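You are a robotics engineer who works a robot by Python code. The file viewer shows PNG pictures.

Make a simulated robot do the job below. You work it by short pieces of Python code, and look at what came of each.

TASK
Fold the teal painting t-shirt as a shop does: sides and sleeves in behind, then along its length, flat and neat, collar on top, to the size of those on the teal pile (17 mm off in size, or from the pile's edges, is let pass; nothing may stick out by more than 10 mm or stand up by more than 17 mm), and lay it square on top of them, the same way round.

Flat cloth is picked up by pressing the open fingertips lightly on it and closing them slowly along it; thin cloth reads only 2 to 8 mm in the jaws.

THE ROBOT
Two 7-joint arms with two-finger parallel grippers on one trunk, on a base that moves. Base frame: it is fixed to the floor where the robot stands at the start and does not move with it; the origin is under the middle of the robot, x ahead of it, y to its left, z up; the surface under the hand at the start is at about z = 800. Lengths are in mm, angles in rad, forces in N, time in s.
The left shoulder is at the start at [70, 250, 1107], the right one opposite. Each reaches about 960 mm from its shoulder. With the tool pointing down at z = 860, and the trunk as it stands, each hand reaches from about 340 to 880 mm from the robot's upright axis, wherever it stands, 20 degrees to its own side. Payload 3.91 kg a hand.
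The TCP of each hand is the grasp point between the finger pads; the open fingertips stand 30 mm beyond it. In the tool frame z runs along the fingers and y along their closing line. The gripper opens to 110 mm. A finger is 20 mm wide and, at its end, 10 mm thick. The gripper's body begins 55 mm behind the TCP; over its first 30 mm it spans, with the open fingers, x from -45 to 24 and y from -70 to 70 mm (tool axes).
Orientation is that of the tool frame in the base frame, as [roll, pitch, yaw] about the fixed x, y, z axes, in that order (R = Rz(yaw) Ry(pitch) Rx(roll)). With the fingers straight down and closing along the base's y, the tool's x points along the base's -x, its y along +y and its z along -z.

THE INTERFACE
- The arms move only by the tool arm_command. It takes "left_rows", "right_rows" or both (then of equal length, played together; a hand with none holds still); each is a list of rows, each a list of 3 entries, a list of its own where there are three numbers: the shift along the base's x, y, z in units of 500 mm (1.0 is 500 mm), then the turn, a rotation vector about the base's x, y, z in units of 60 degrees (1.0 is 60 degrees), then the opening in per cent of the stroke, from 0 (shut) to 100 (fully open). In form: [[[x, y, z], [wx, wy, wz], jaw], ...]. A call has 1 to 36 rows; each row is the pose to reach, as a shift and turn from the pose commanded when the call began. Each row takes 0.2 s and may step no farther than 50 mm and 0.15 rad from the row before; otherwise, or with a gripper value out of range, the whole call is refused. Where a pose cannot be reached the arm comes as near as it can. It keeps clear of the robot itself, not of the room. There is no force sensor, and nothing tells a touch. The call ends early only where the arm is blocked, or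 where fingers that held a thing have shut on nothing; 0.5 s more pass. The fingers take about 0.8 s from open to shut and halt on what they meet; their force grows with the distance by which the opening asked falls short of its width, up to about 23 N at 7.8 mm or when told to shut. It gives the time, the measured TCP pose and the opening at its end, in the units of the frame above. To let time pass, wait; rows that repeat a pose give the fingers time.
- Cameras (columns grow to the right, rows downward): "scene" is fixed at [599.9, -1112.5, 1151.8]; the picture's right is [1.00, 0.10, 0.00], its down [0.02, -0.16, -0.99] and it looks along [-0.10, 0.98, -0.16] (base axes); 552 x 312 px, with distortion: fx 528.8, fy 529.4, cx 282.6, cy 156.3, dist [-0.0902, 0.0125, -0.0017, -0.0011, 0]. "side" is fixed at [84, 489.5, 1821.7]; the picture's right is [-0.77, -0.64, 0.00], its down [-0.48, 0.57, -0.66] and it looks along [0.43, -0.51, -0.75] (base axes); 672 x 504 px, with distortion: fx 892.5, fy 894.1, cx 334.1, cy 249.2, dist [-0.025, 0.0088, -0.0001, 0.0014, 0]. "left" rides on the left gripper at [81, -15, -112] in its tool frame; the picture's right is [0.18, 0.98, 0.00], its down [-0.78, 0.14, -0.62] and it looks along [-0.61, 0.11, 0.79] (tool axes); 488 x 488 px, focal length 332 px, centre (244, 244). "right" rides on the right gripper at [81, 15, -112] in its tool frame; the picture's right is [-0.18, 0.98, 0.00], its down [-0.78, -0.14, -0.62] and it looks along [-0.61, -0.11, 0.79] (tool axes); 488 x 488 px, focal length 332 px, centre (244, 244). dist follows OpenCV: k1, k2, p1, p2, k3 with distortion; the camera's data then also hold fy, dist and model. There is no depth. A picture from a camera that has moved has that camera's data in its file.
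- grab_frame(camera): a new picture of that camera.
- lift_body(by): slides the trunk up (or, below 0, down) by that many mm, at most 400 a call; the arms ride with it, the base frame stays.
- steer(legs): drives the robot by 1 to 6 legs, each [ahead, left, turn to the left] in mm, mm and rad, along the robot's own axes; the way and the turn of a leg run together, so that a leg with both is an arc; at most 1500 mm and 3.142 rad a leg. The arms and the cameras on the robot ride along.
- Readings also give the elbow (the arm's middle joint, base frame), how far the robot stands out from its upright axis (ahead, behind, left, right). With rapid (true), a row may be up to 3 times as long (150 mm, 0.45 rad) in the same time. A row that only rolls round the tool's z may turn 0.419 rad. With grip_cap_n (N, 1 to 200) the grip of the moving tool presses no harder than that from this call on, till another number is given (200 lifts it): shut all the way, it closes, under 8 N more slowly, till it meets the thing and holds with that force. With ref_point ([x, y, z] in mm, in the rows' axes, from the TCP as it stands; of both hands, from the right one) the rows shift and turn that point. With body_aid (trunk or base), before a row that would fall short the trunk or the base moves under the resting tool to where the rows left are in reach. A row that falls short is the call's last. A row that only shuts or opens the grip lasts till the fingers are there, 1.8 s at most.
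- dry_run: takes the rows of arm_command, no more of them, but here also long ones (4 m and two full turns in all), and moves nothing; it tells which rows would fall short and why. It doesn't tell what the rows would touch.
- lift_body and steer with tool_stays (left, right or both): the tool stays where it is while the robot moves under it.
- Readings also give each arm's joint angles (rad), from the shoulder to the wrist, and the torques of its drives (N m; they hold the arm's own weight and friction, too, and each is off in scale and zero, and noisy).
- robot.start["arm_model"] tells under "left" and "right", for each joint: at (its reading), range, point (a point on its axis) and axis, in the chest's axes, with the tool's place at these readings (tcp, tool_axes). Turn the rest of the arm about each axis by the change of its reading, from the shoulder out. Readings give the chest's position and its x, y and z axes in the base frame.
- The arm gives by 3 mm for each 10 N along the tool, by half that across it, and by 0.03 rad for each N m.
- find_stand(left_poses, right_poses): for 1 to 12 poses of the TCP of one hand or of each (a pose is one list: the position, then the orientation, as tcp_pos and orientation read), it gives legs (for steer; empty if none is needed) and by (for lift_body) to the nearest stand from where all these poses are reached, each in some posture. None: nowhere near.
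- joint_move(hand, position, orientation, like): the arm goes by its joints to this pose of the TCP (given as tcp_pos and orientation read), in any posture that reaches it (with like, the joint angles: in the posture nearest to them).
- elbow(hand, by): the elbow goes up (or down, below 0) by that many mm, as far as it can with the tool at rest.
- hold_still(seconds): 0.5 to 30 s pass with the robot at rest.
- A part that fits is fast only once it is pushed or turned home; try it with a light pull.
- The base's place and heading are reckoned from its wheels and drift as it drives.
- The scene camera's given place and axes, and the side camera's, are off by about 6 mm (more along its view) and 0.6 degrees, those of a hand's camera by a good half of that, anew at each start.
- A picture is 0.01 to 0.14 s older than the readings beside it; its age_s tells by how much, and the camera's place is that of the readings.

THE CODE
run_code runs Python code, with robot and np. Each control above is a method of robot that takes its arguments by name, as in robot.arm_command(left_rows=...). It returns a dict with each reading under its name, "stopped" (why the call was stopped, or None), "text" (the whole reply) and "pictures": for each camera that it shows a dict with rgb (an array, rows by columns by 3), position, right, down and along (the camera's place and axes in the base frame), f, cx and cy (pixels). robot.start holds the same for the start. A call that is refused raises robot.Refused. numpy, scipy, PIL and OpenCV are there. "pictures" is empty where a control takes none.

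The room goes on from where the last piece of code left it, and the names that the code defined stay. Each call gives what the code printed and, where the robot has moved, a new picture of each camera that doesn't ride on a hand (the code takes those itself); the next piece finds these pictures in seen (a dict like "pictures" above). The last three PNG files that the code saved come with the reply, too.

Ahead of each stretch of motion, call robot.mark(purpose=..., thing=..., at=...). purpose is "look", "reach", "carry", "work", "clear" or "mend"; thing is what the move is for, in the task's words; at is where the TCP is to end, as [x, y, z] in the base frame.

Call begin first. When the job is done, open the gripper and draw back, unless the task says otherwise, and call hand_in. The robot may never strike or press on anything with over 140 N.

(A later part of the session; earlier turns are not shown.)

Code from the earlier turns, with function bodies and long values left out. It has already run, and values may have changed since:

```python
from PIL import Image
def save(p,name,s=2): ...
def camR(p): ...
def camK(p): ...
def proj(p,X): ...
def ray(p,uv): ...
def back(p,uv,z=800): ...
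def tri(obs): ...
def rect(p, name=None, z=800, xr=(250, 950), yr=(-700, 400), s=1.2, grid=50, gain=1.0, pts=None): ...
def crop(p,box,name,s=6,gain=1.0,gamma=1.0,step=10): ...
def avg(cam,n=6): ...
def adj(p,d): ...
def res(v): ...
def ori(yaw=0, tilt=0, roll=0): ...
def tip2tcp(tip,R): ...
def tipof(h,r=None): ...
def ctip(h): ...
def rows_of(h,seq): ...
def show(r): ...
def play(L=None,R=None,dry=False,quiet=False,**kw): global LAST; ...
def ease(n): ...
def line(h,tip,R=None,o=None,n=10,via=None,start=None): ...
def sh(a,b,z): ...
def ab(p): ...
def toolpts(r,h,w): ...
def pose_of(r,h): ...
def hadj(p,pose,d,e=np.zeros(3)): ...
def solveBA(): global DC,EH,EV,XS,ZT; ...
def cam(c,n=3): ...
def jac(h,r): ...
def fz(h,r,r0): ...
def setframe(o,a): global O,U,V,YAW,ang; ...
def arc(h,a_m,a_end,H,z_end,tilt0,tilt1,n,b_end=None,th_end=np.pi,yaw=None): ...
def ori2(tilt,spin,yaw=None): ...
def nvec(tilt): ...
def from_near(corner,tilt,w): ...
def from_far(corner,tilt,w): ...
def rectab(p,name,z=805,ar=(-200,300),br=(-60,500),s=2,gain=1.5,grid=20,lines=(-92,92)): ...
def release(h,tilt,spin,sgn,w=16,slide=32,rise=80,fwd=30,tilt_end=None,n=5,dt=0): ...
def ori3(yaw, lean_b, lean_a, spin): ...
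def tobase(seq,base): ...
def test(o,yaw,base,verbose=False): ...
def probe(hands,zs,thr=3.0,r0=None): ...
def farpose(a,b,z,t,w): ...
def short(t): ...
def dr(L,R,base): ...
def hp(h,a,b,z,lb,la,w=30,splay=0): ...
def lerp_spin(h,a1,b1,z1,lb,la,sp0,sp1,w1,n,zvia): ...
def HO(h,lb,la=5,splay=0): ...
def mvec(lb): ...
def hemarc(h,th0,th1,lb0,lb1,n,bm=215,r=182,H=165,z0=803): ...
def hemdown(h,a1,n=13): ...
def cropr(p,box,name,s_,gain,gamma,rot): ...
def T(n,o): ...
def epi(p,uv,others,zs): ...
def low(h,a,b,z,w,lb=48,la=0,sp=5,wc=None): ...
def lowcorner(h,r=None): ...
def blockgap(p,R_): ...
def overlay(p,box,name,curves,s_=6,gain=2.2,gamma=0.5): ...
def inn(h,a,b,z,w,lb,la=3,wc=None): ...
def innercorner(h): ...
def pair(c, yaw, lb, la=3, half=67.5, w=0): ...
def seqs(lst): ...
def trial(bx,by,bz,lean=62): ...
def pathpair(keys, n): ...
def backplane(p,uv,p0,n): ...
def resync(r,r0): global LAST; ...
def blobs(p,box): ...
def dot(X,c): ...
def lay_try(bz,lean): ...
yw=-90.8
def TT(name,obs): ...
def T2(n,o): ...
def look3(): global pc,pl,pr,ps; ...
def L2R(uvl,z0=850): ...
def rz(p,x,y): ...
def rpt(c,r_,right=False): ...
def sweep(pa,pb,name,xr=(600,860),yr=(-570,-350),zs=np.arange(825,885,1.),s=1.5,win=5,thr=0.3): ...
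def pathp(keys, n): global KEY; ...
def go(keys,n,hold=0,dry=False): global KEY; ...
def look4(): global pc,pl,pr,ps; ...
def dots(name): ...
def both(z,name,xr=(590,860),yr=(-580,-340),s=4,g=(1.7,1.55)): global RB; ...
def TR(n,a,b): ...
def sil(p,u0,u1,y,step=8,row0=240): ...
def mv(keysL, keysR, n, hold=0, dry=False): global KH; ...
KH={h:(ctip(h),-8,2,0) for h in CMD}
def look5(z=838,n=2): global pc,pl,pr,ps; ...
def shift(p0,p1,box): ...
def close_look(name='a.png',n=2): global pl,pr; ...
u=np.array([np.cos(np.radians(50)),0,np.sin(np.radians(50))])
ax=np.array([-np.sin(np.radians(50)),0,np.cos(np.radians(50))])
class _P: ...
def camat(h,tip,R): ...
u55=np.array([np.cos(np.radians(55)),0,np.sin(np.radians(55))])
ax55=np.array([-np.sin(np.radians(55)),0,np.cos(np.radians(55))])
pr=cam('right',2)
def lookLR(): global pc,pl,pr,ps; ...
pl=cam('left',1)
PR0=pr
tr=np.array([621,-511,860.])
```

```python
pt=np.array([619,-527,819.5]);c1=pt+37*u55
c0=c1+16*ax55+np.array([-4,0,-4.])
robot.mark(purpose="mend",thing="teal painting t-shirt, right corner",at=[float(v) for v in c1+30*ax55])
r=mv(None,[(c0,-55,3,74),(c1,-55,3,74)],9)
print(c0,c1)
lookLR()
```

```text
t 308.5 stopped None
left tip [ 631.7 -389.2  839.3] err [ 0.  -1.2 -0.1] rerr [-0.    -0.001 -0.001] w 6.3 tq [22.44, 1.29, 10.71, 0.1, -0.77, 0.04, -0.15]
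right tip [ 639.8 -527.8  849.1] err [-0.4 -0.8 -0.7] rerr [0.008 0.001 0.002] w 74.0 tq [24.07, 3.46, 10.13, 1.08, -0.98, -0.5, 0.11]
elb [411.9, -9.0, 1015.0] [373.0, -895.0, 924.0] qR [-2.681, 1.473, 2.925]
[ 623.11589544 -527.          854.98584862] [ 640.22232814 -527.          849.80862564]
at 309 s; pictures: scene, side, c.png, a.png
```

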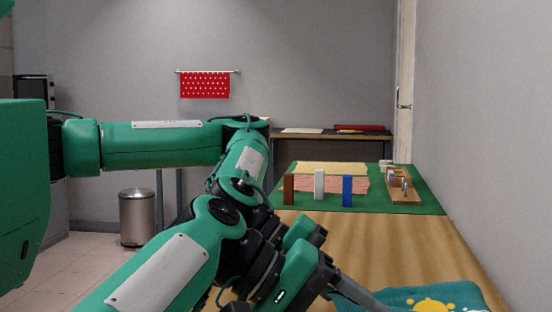

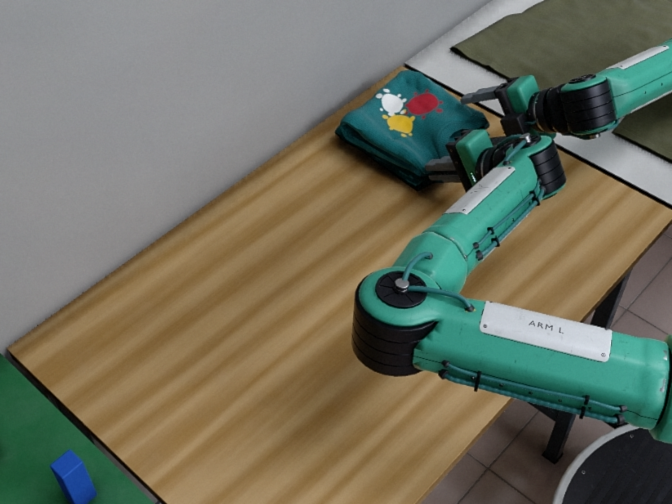

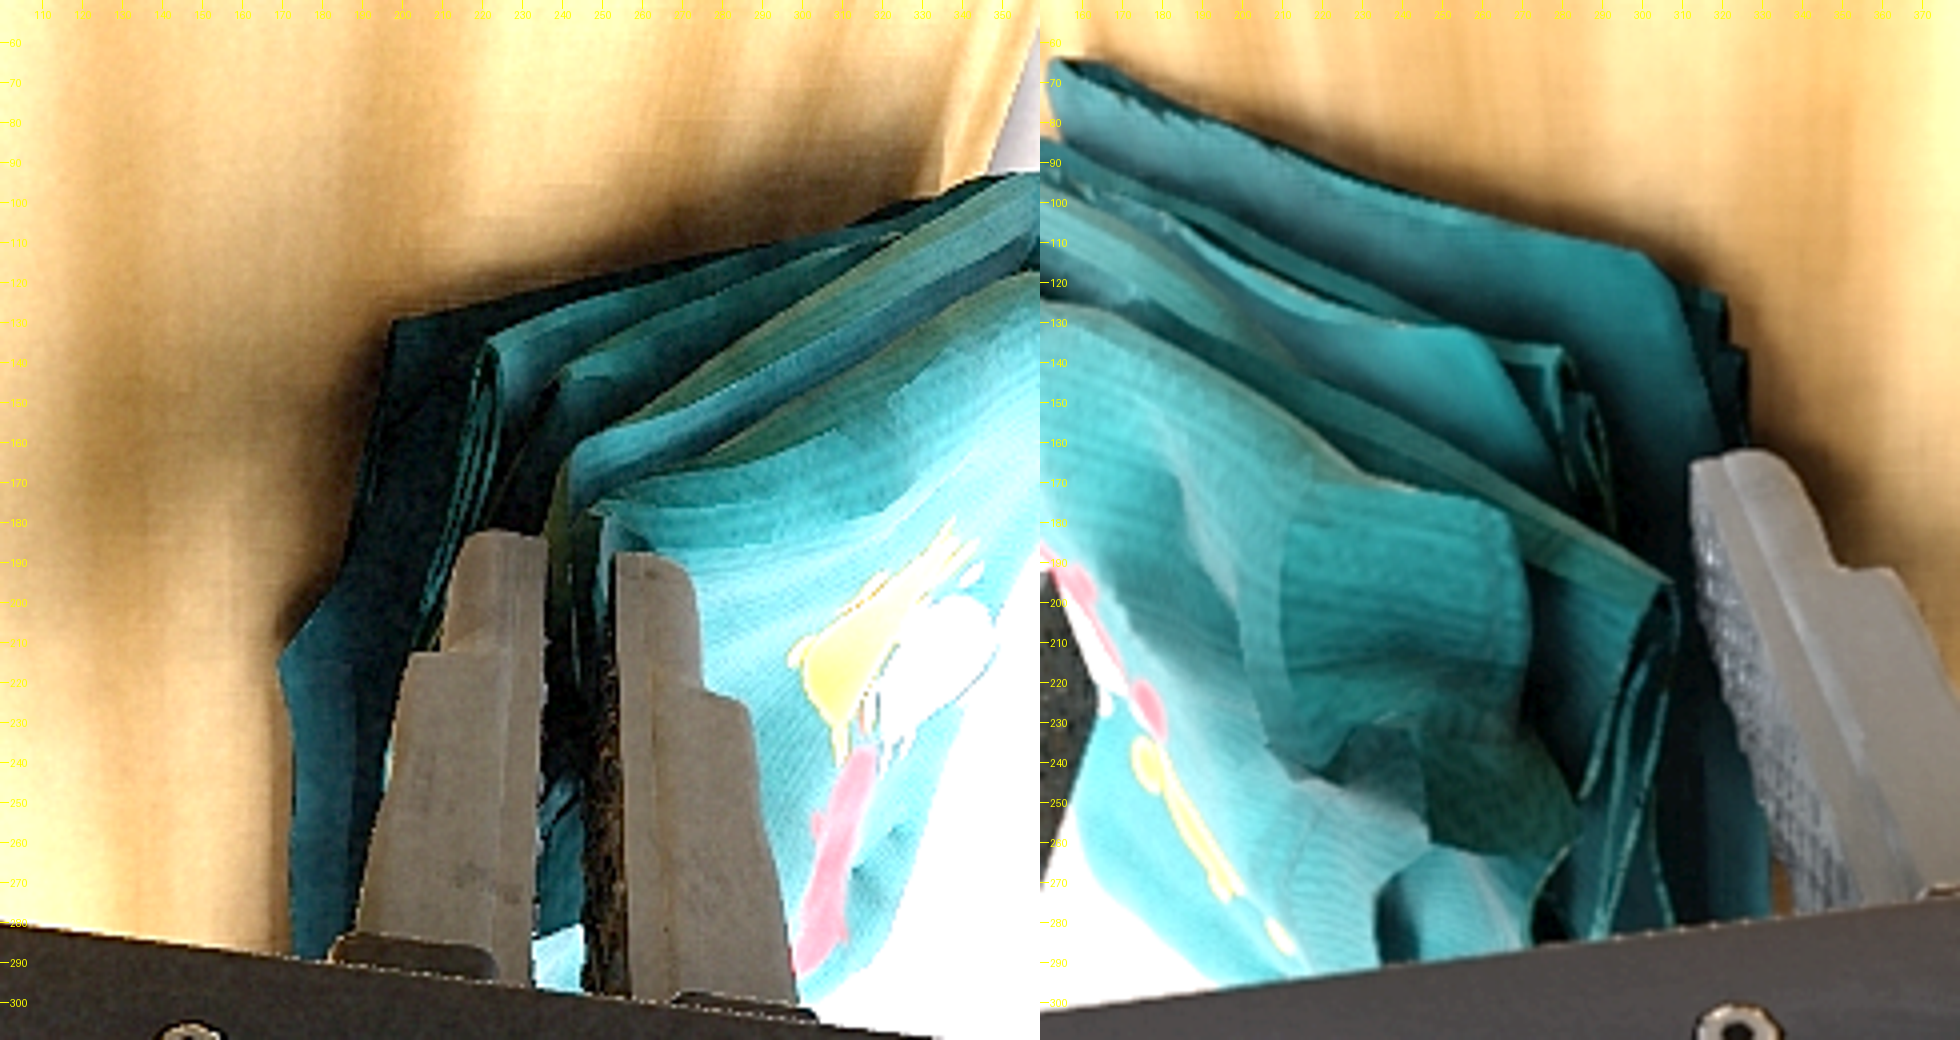

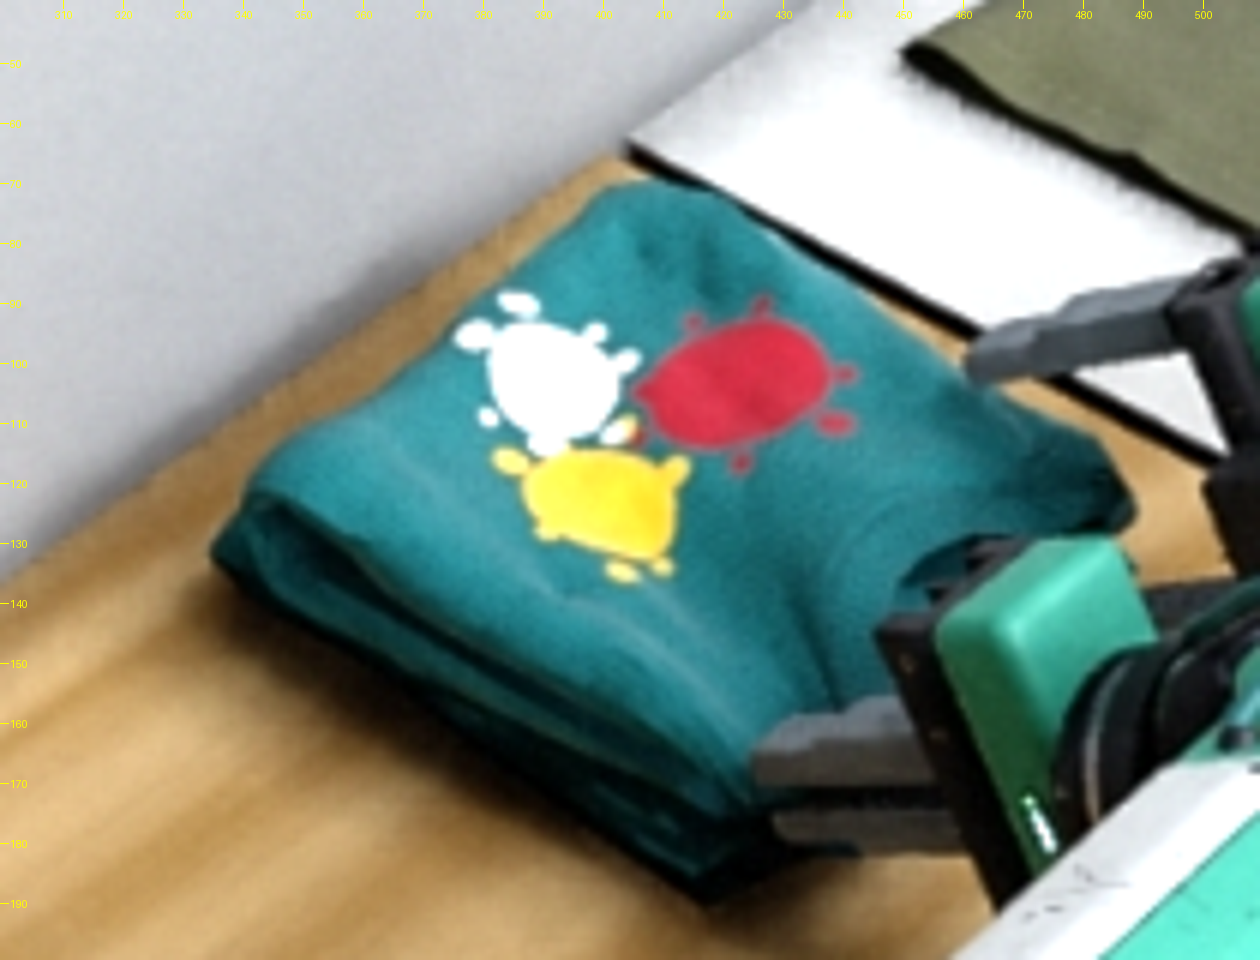

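```python
from PIL import ImageDraw
def drawpad(p,c,w,name,box,s=6,gain=1.9):
    crop(p,box,name,s,gain,0.8);im=Image.open(name);d=ImageDraw.Draw(im)
    for sg,col in ((-1,'red'),(1,'orange')):
        t=np.array(c)+sg*w/2*u55
        P=[t+[0,-10,0],t+[0,10,0],t+[0,10,0]+30*ax55,t+[0,-10,0]+30*ax55,t+[0,-10,0]]
        U=[(np.array(proj(p,np.array(q)))+0.5-box[:2])*s for q in P]
        d.line([tuple(x) for x in U],fill=col,width=2)
    im.save(name)
drawpad(pr,[639.8,-527.8,849.1],74,'a.png',(220,120,380,300))
for z in (826,830,834,838):print(z,back(pr,(307,196),z).round(1),back(pr,(271,180),z+14).round(1))
for x in (600,605,610,615,620):print(x,backplane(pr,(307,196),[x,0,0],np.array([1.,0,0])).round(1))
Image.fromarray(pl['rgb']).point(lambda v:min(255,int(255*(v*1.7/255)**0.8))).resize((1464,1464),Image.BICUBIC).save('b.png')
```

```text
826 [ 615.5 -526.2  826. ] [ 621.7 -539.3  840. ]
830 [ 610.9 -530.2  830. ] [ 615.8 -543.4  844. ]
834 [ 606.3 -534.3  834. ] [ 610.  -547.5  848. ]
838 [ 601.7 -538.3  838. ] [ 604.2 -551.6  852. ]
600 [ 600.  -539.9  839.5]
605 [ 605.  -535.4  835.1]
610 [ 610.  -531.   830.8]
615 [ 615.  -526.6  826.4]
620 [ 620.  -522.1  822. ]
at 309 s; pictures: a.png, b.png
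```

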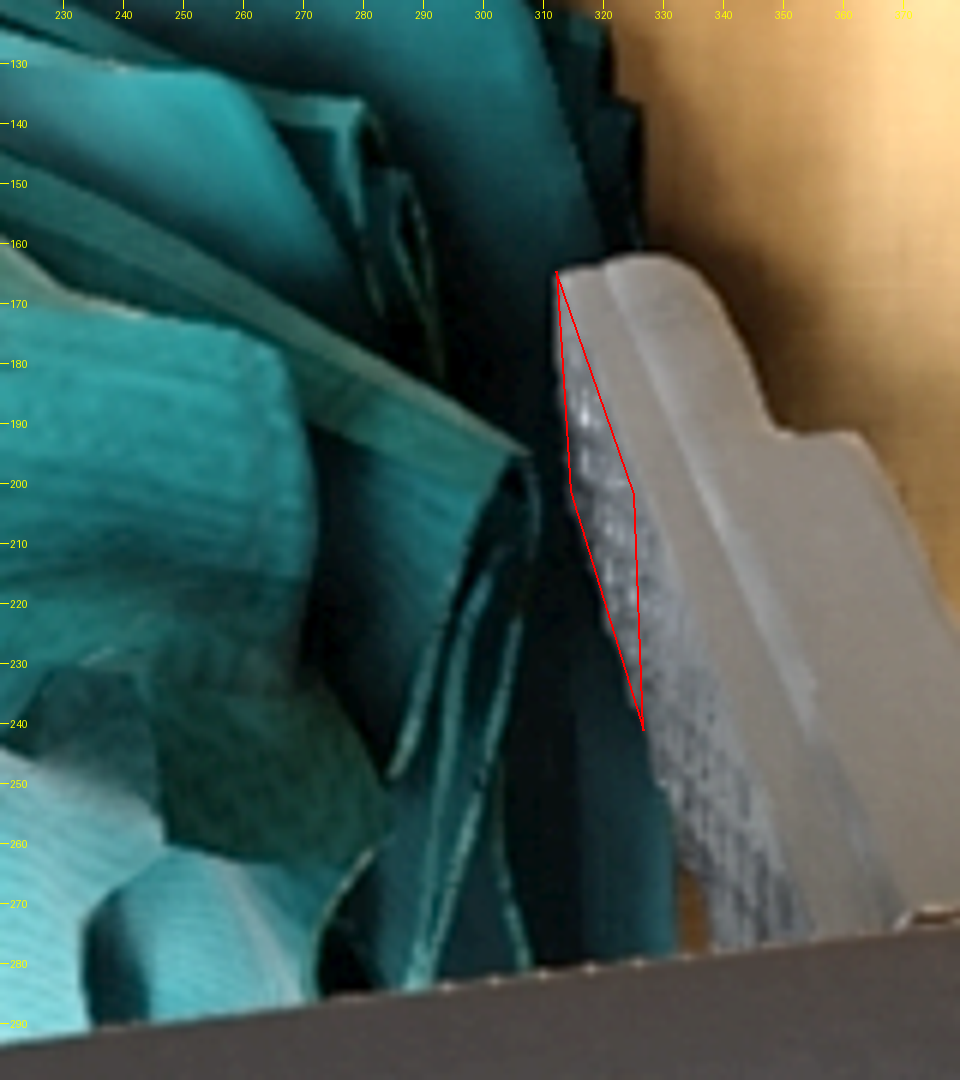

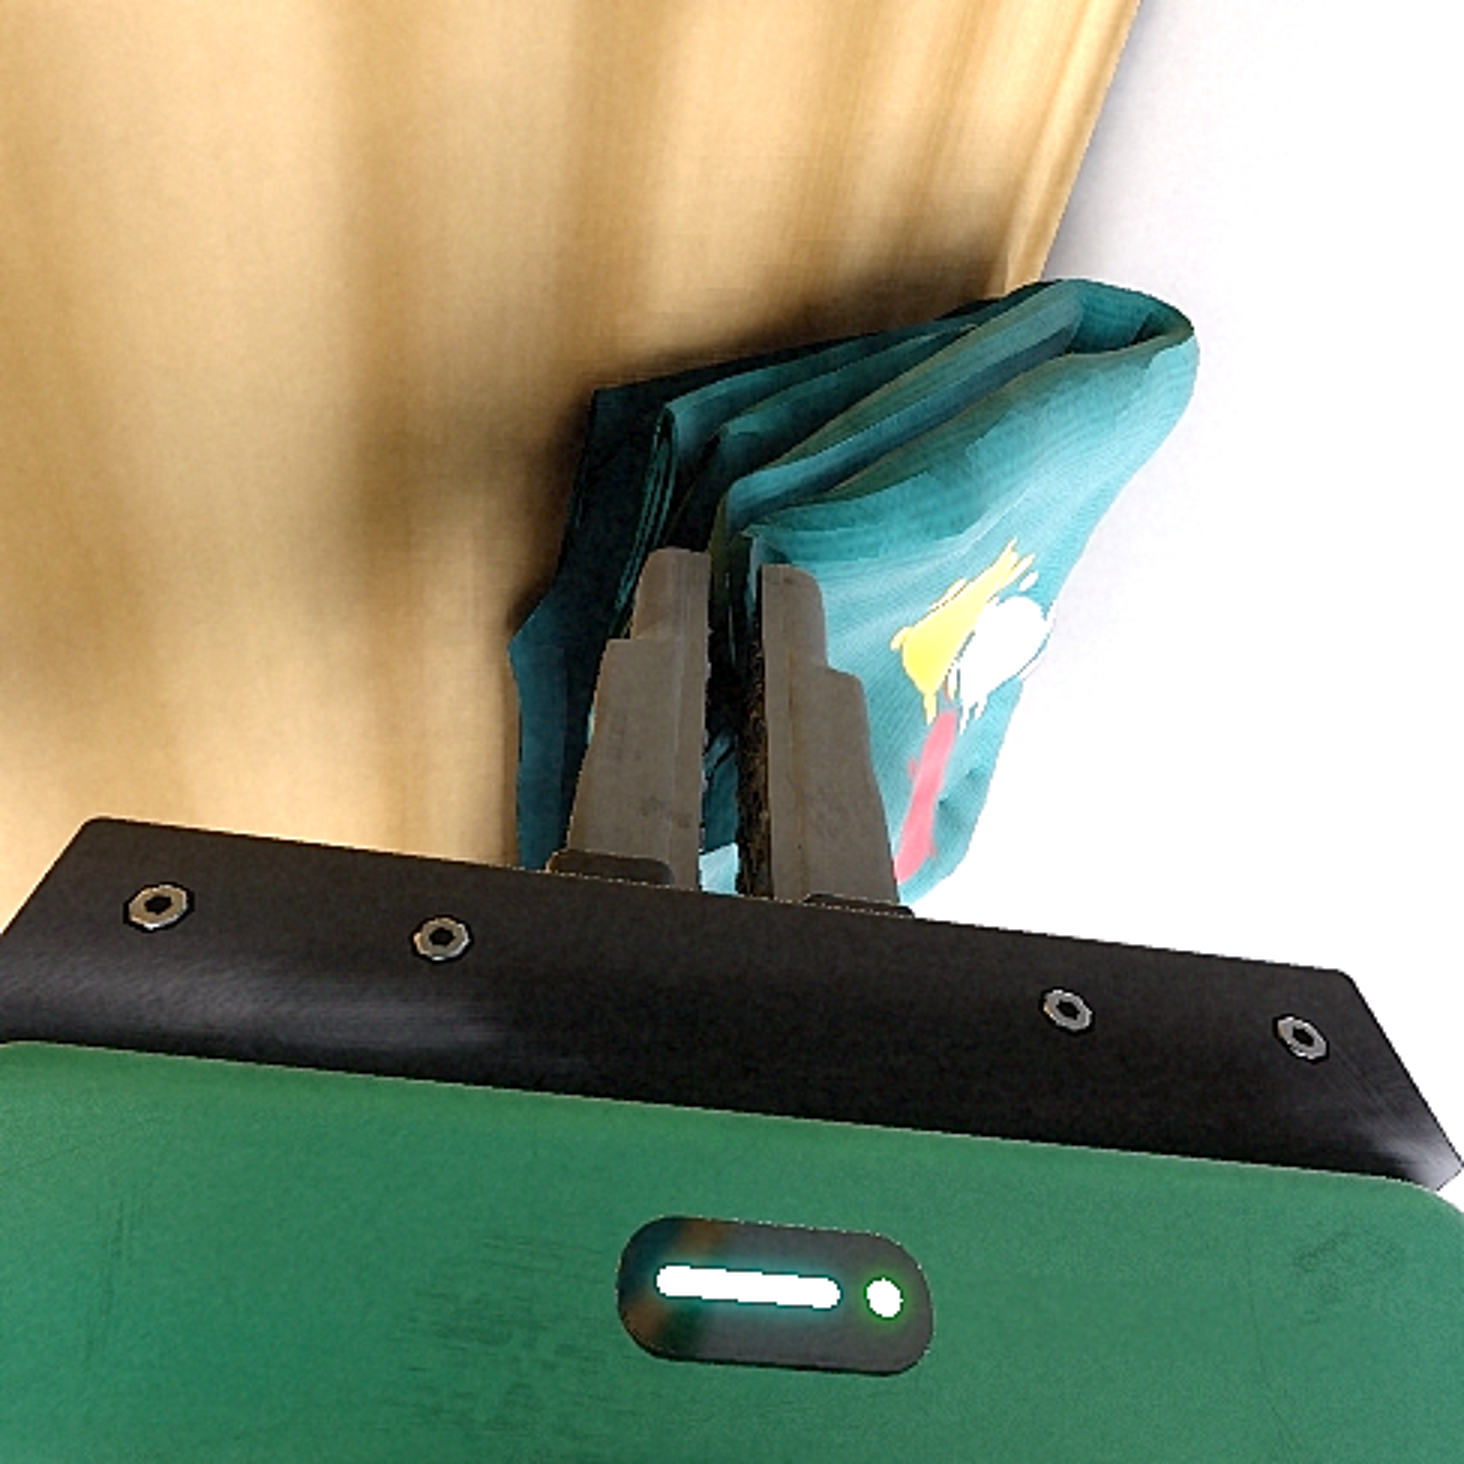

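```python
def kp(pad,w,lb=-55,la=3):return (np.array(pad,float)+w/2*u55,lb,la,w)
r=mv(None,[kp((619,-524,825.5),72),kp((621,-525,831),68),kp((623,-536,835),60)],12)
lookLR()
drawpad(pr,tipof('right') if False else KH['right'][0]+np.array([-.4,-.8,-.7]),60,'b.png',(200,120,380,300))
```

```text
t 311.4 stopped None
left tip [ 631.7 -389.2  839.3] err [ 0.  -1.2 -0.1] rerr [-0.    -0.001 -0.001] w 6.3 tq [21.91, 1.81, 10.26, 1.08, -0.71, 0.0, -0.2]
right tip [ 640.1 -536.4  858.6] err [-0.1 -0.4 -0.9] rerr [-0.    -0.005  0.002] w 61.0 tq [23.16, 3.73, 10.18, 1.81, -1.02, -0.52, 0.08]
elb [411.9, -9.0, 1015.0] [369.8, -901.1, 927.0] qR [-2.665, 1.477, 2.904]
at 311 s; pictures: scene, side, c.png, a.png, b.png
```

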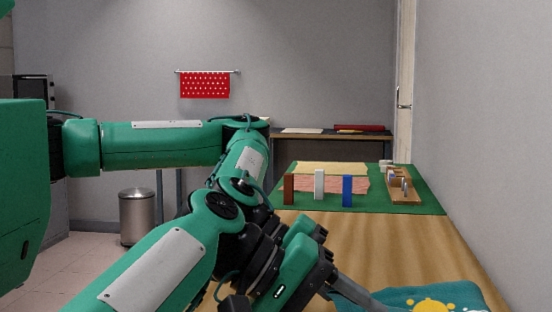

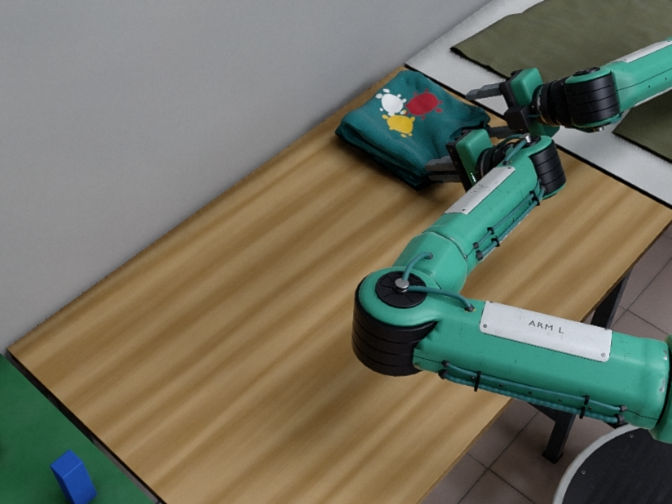

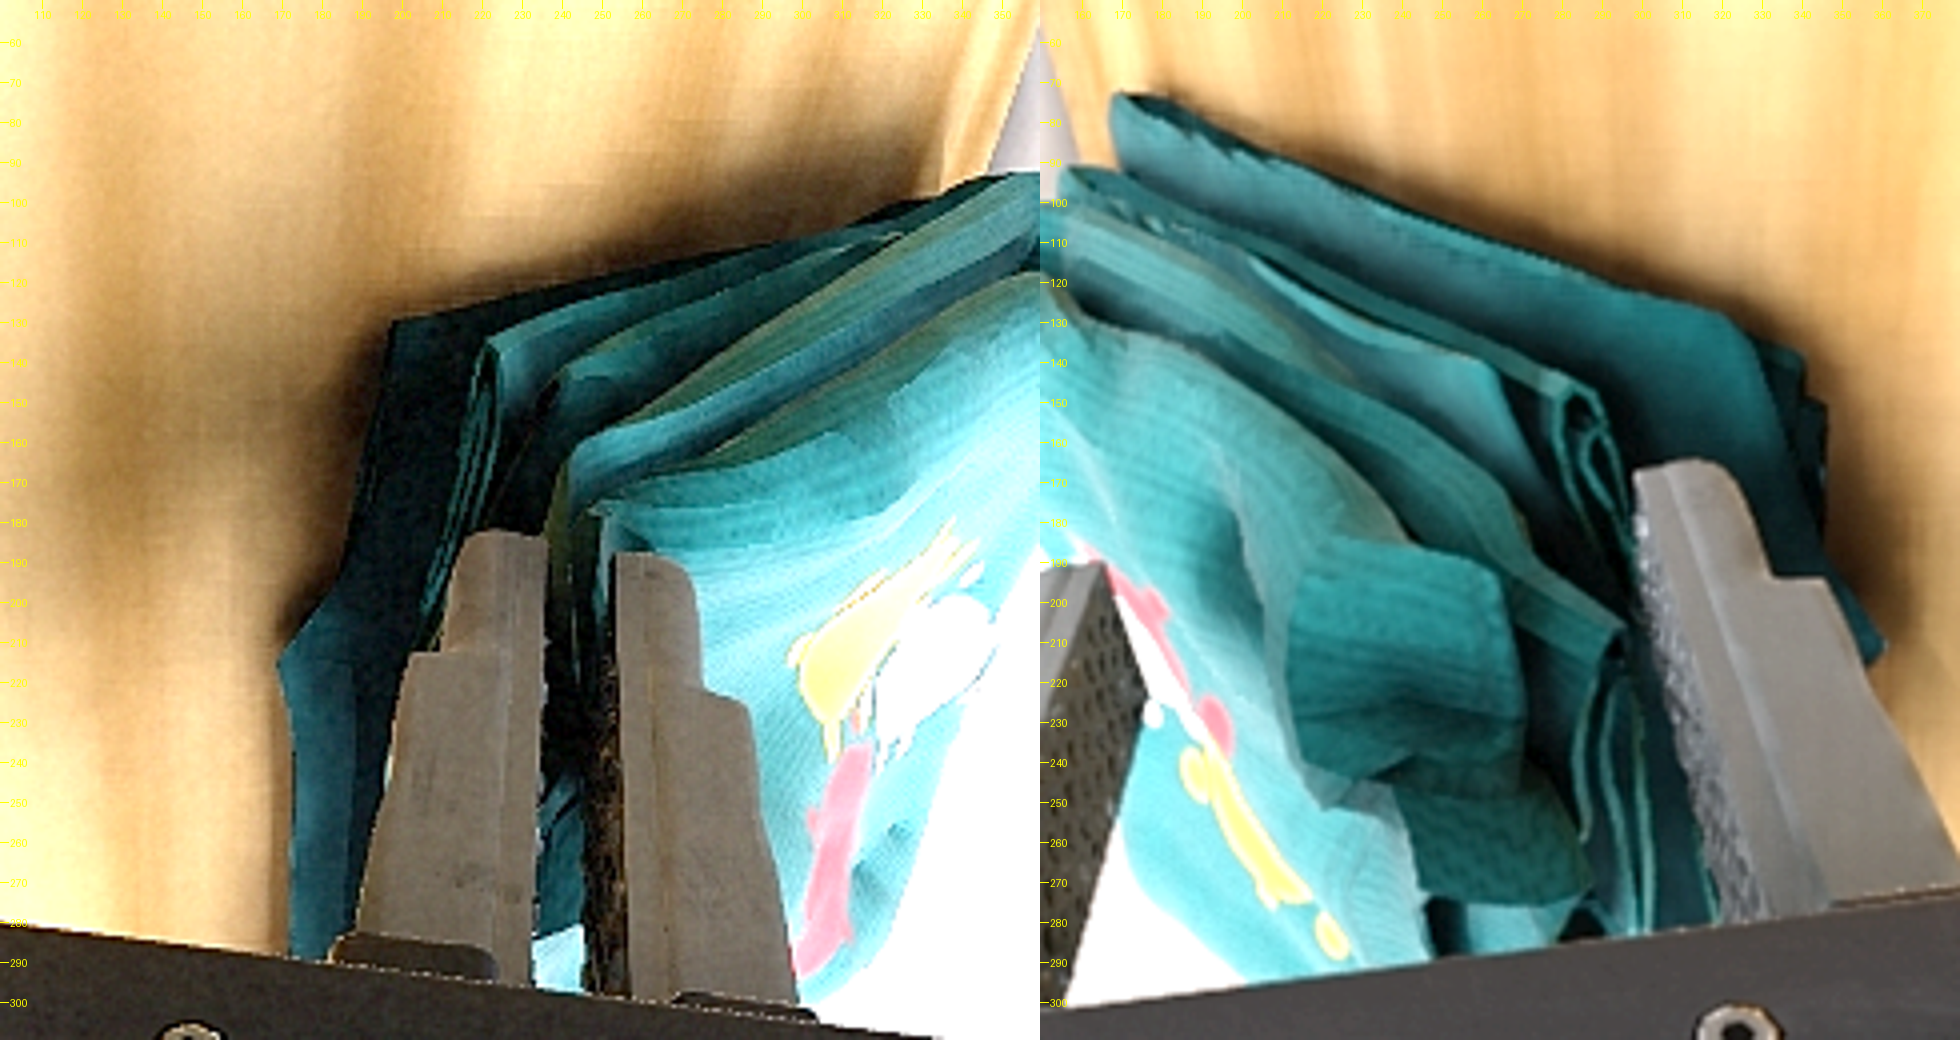

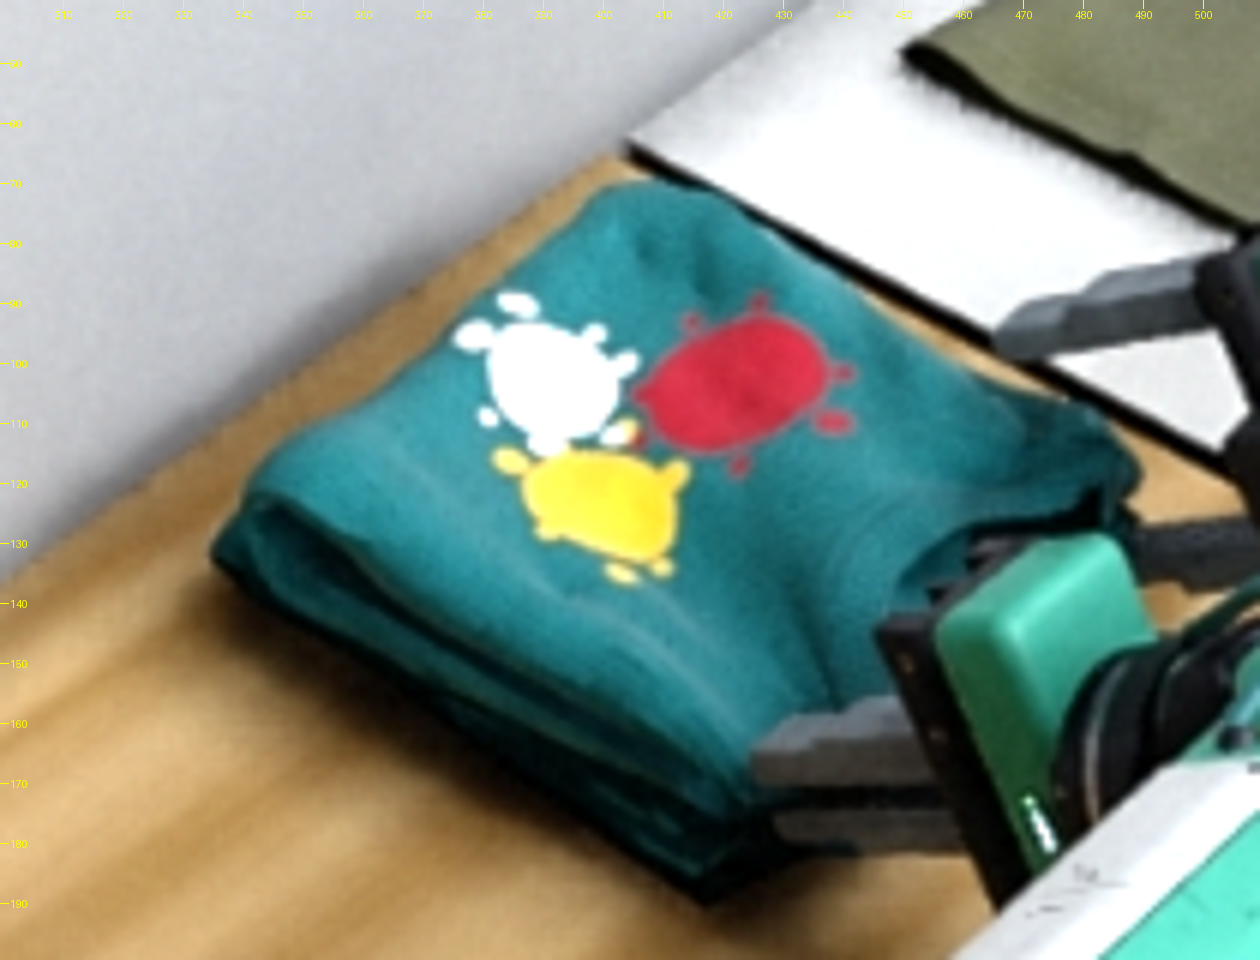

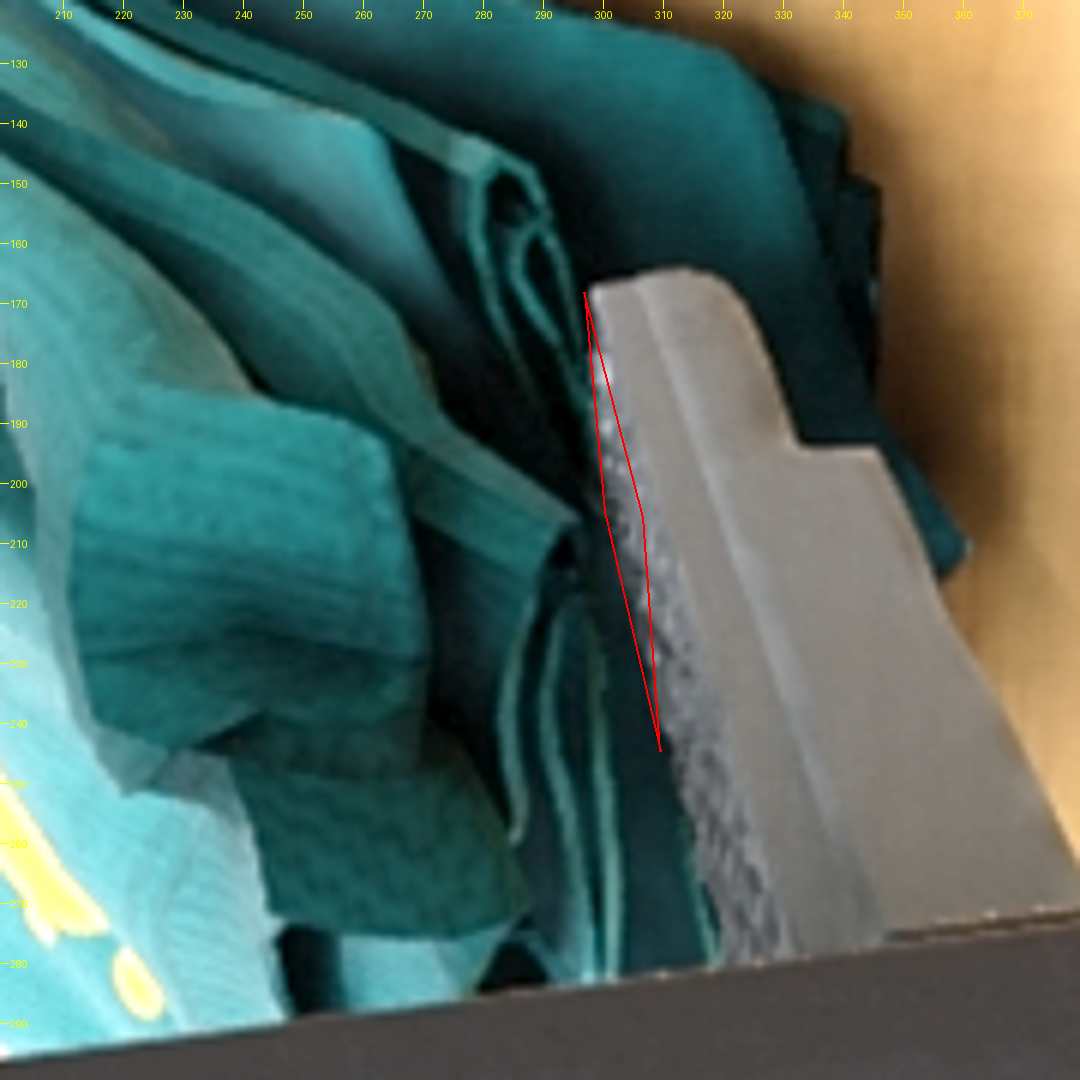

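```python
import copy
p_prev=dict(pr);p_prev['position']=np.array(pr['position'])-np.array([0.3,-8.6,9.5])
def chk(n,uv0,z,uv1):
    X=back(p_prev,uv0,z);print(n,X.round(1),'pred',np.round(proj(pr,X),1),'seen',uv1)
chk('low shoulder',(305,115),810,(322,130))
chk('low hem',(327,137),803,(346,151))
chk('top hem',(279,137),820,(282,143))
chk('top shoulder',(257,133),828,(262,141))
chk('my hem',(307,196),831,(296,206))
chk('my shoulder',(266,178),845,(264,193))
chk('top collar',(303,260),820,(314,260))
A_=seen['side']['rgb'];Image.fromarray(pr['rgb']).point(lambda v:min(255,int(255*(v*1.7/255)**0.8))).resize((1464,1464),Image.BICUBIC).save('b.png')
```

```text
low shoulder [ 631.2 -555.4  810. ] pred [321.4 126. ] seen (322, 130)
low hem [ 624.9 -543.7  803. ] pred [341.7 146.5] seen (346, 151)
top hem [ 639.  -547.1  820. ] pred [296.  146.4] seen (282, 143)
top shoulder [ 644.9 -550.8  828. ] pred [275.2 142.6] seen (262, 141)
my hem [ 609.8 -531.8  831. ] pred [324.  202.9] seen (296, 206)
my shoulder [ 617.8 -544.5  845. ] pred [286.3 186.3] seen (264, 193)
top collar [ 630.  -471.9  820. ] pred [315.6 262.4] seen (314, 260)
at 311 s; pictures: b.png
```

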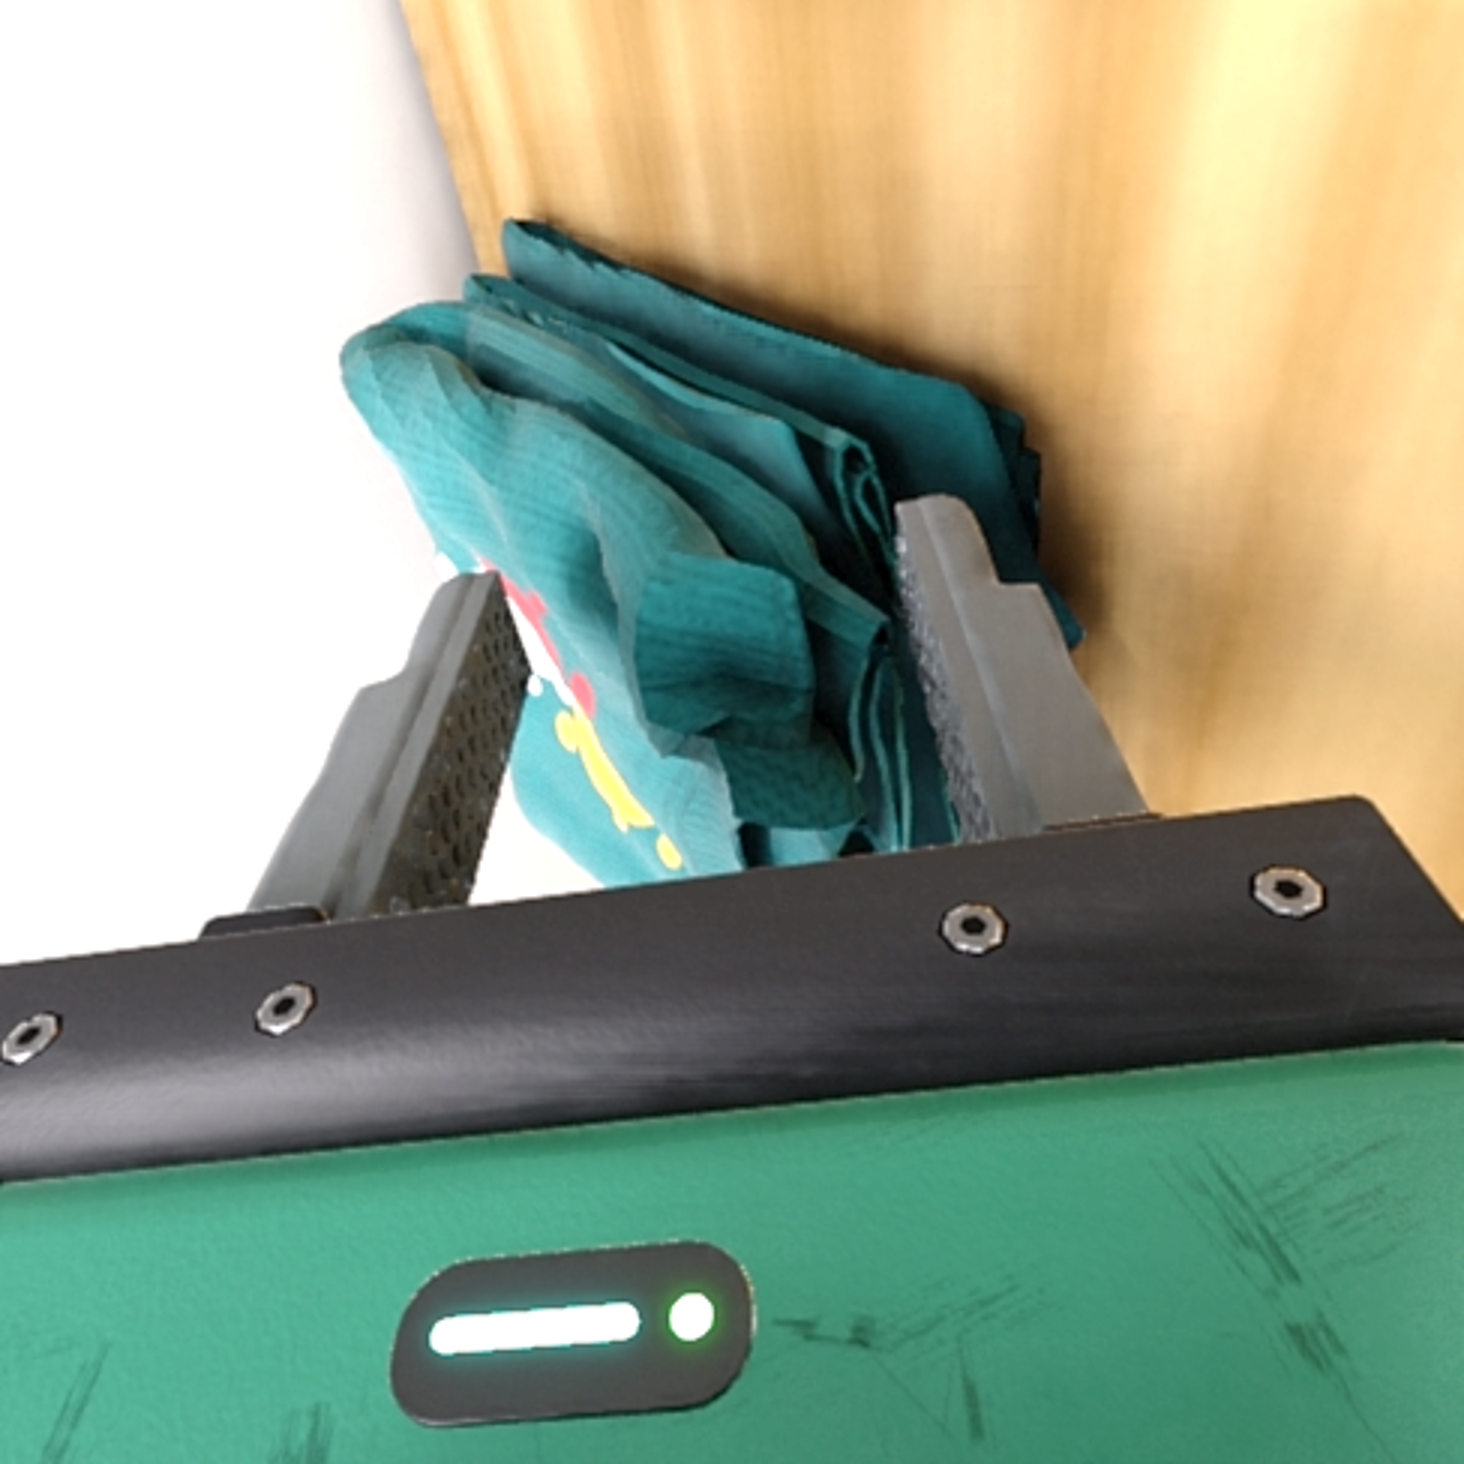

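```python
r=mv(None,[kp((619,-535,844),56)],6)
lookLR()
def chk2():
    for n,X in (('low sh',(631.2,-555.4,810)),('top hem',(639,-547.1,820)),('top sh',(644.9,-550.8,828))):print(n,np.round(proj(pr,np.array(X)),1))
chk2()
drawpad(pr,KH['right'][0]+np.array([-.2,-.5,-.8]),56,'b.png',(200,120,380,300))
```

```text
t 313.0 stopped None
left tip [ 631.7 -389.2  839.3] err [ 0.  -1.2 -0.1] rerr [-0.    -0.001 -0.001] w 6.3 tq [22.2, 1.17, 11.01, 0.34, -0.75, 0.09, -0.21]
right tip [ 634.5 -535.8  866.4] err [-0.5 -0.8 -0.5] rerr [ 0.002 -0.005  0.002] w 58.1 tq [23.81, 2.41, 10.05, 1.08, -0.98, -0.5, 0.11]
elb [411.9, -9.0, 1015.0] [370.2, -900.9, 930.1] qR [-2.651, 1.497, 2.904]
low sh [324.6 115.5]
top hem [300.  135.7]
top sh [279.9 132. ]
at 317 s; pictures: scene, side, c.png, a.png, b.png
```

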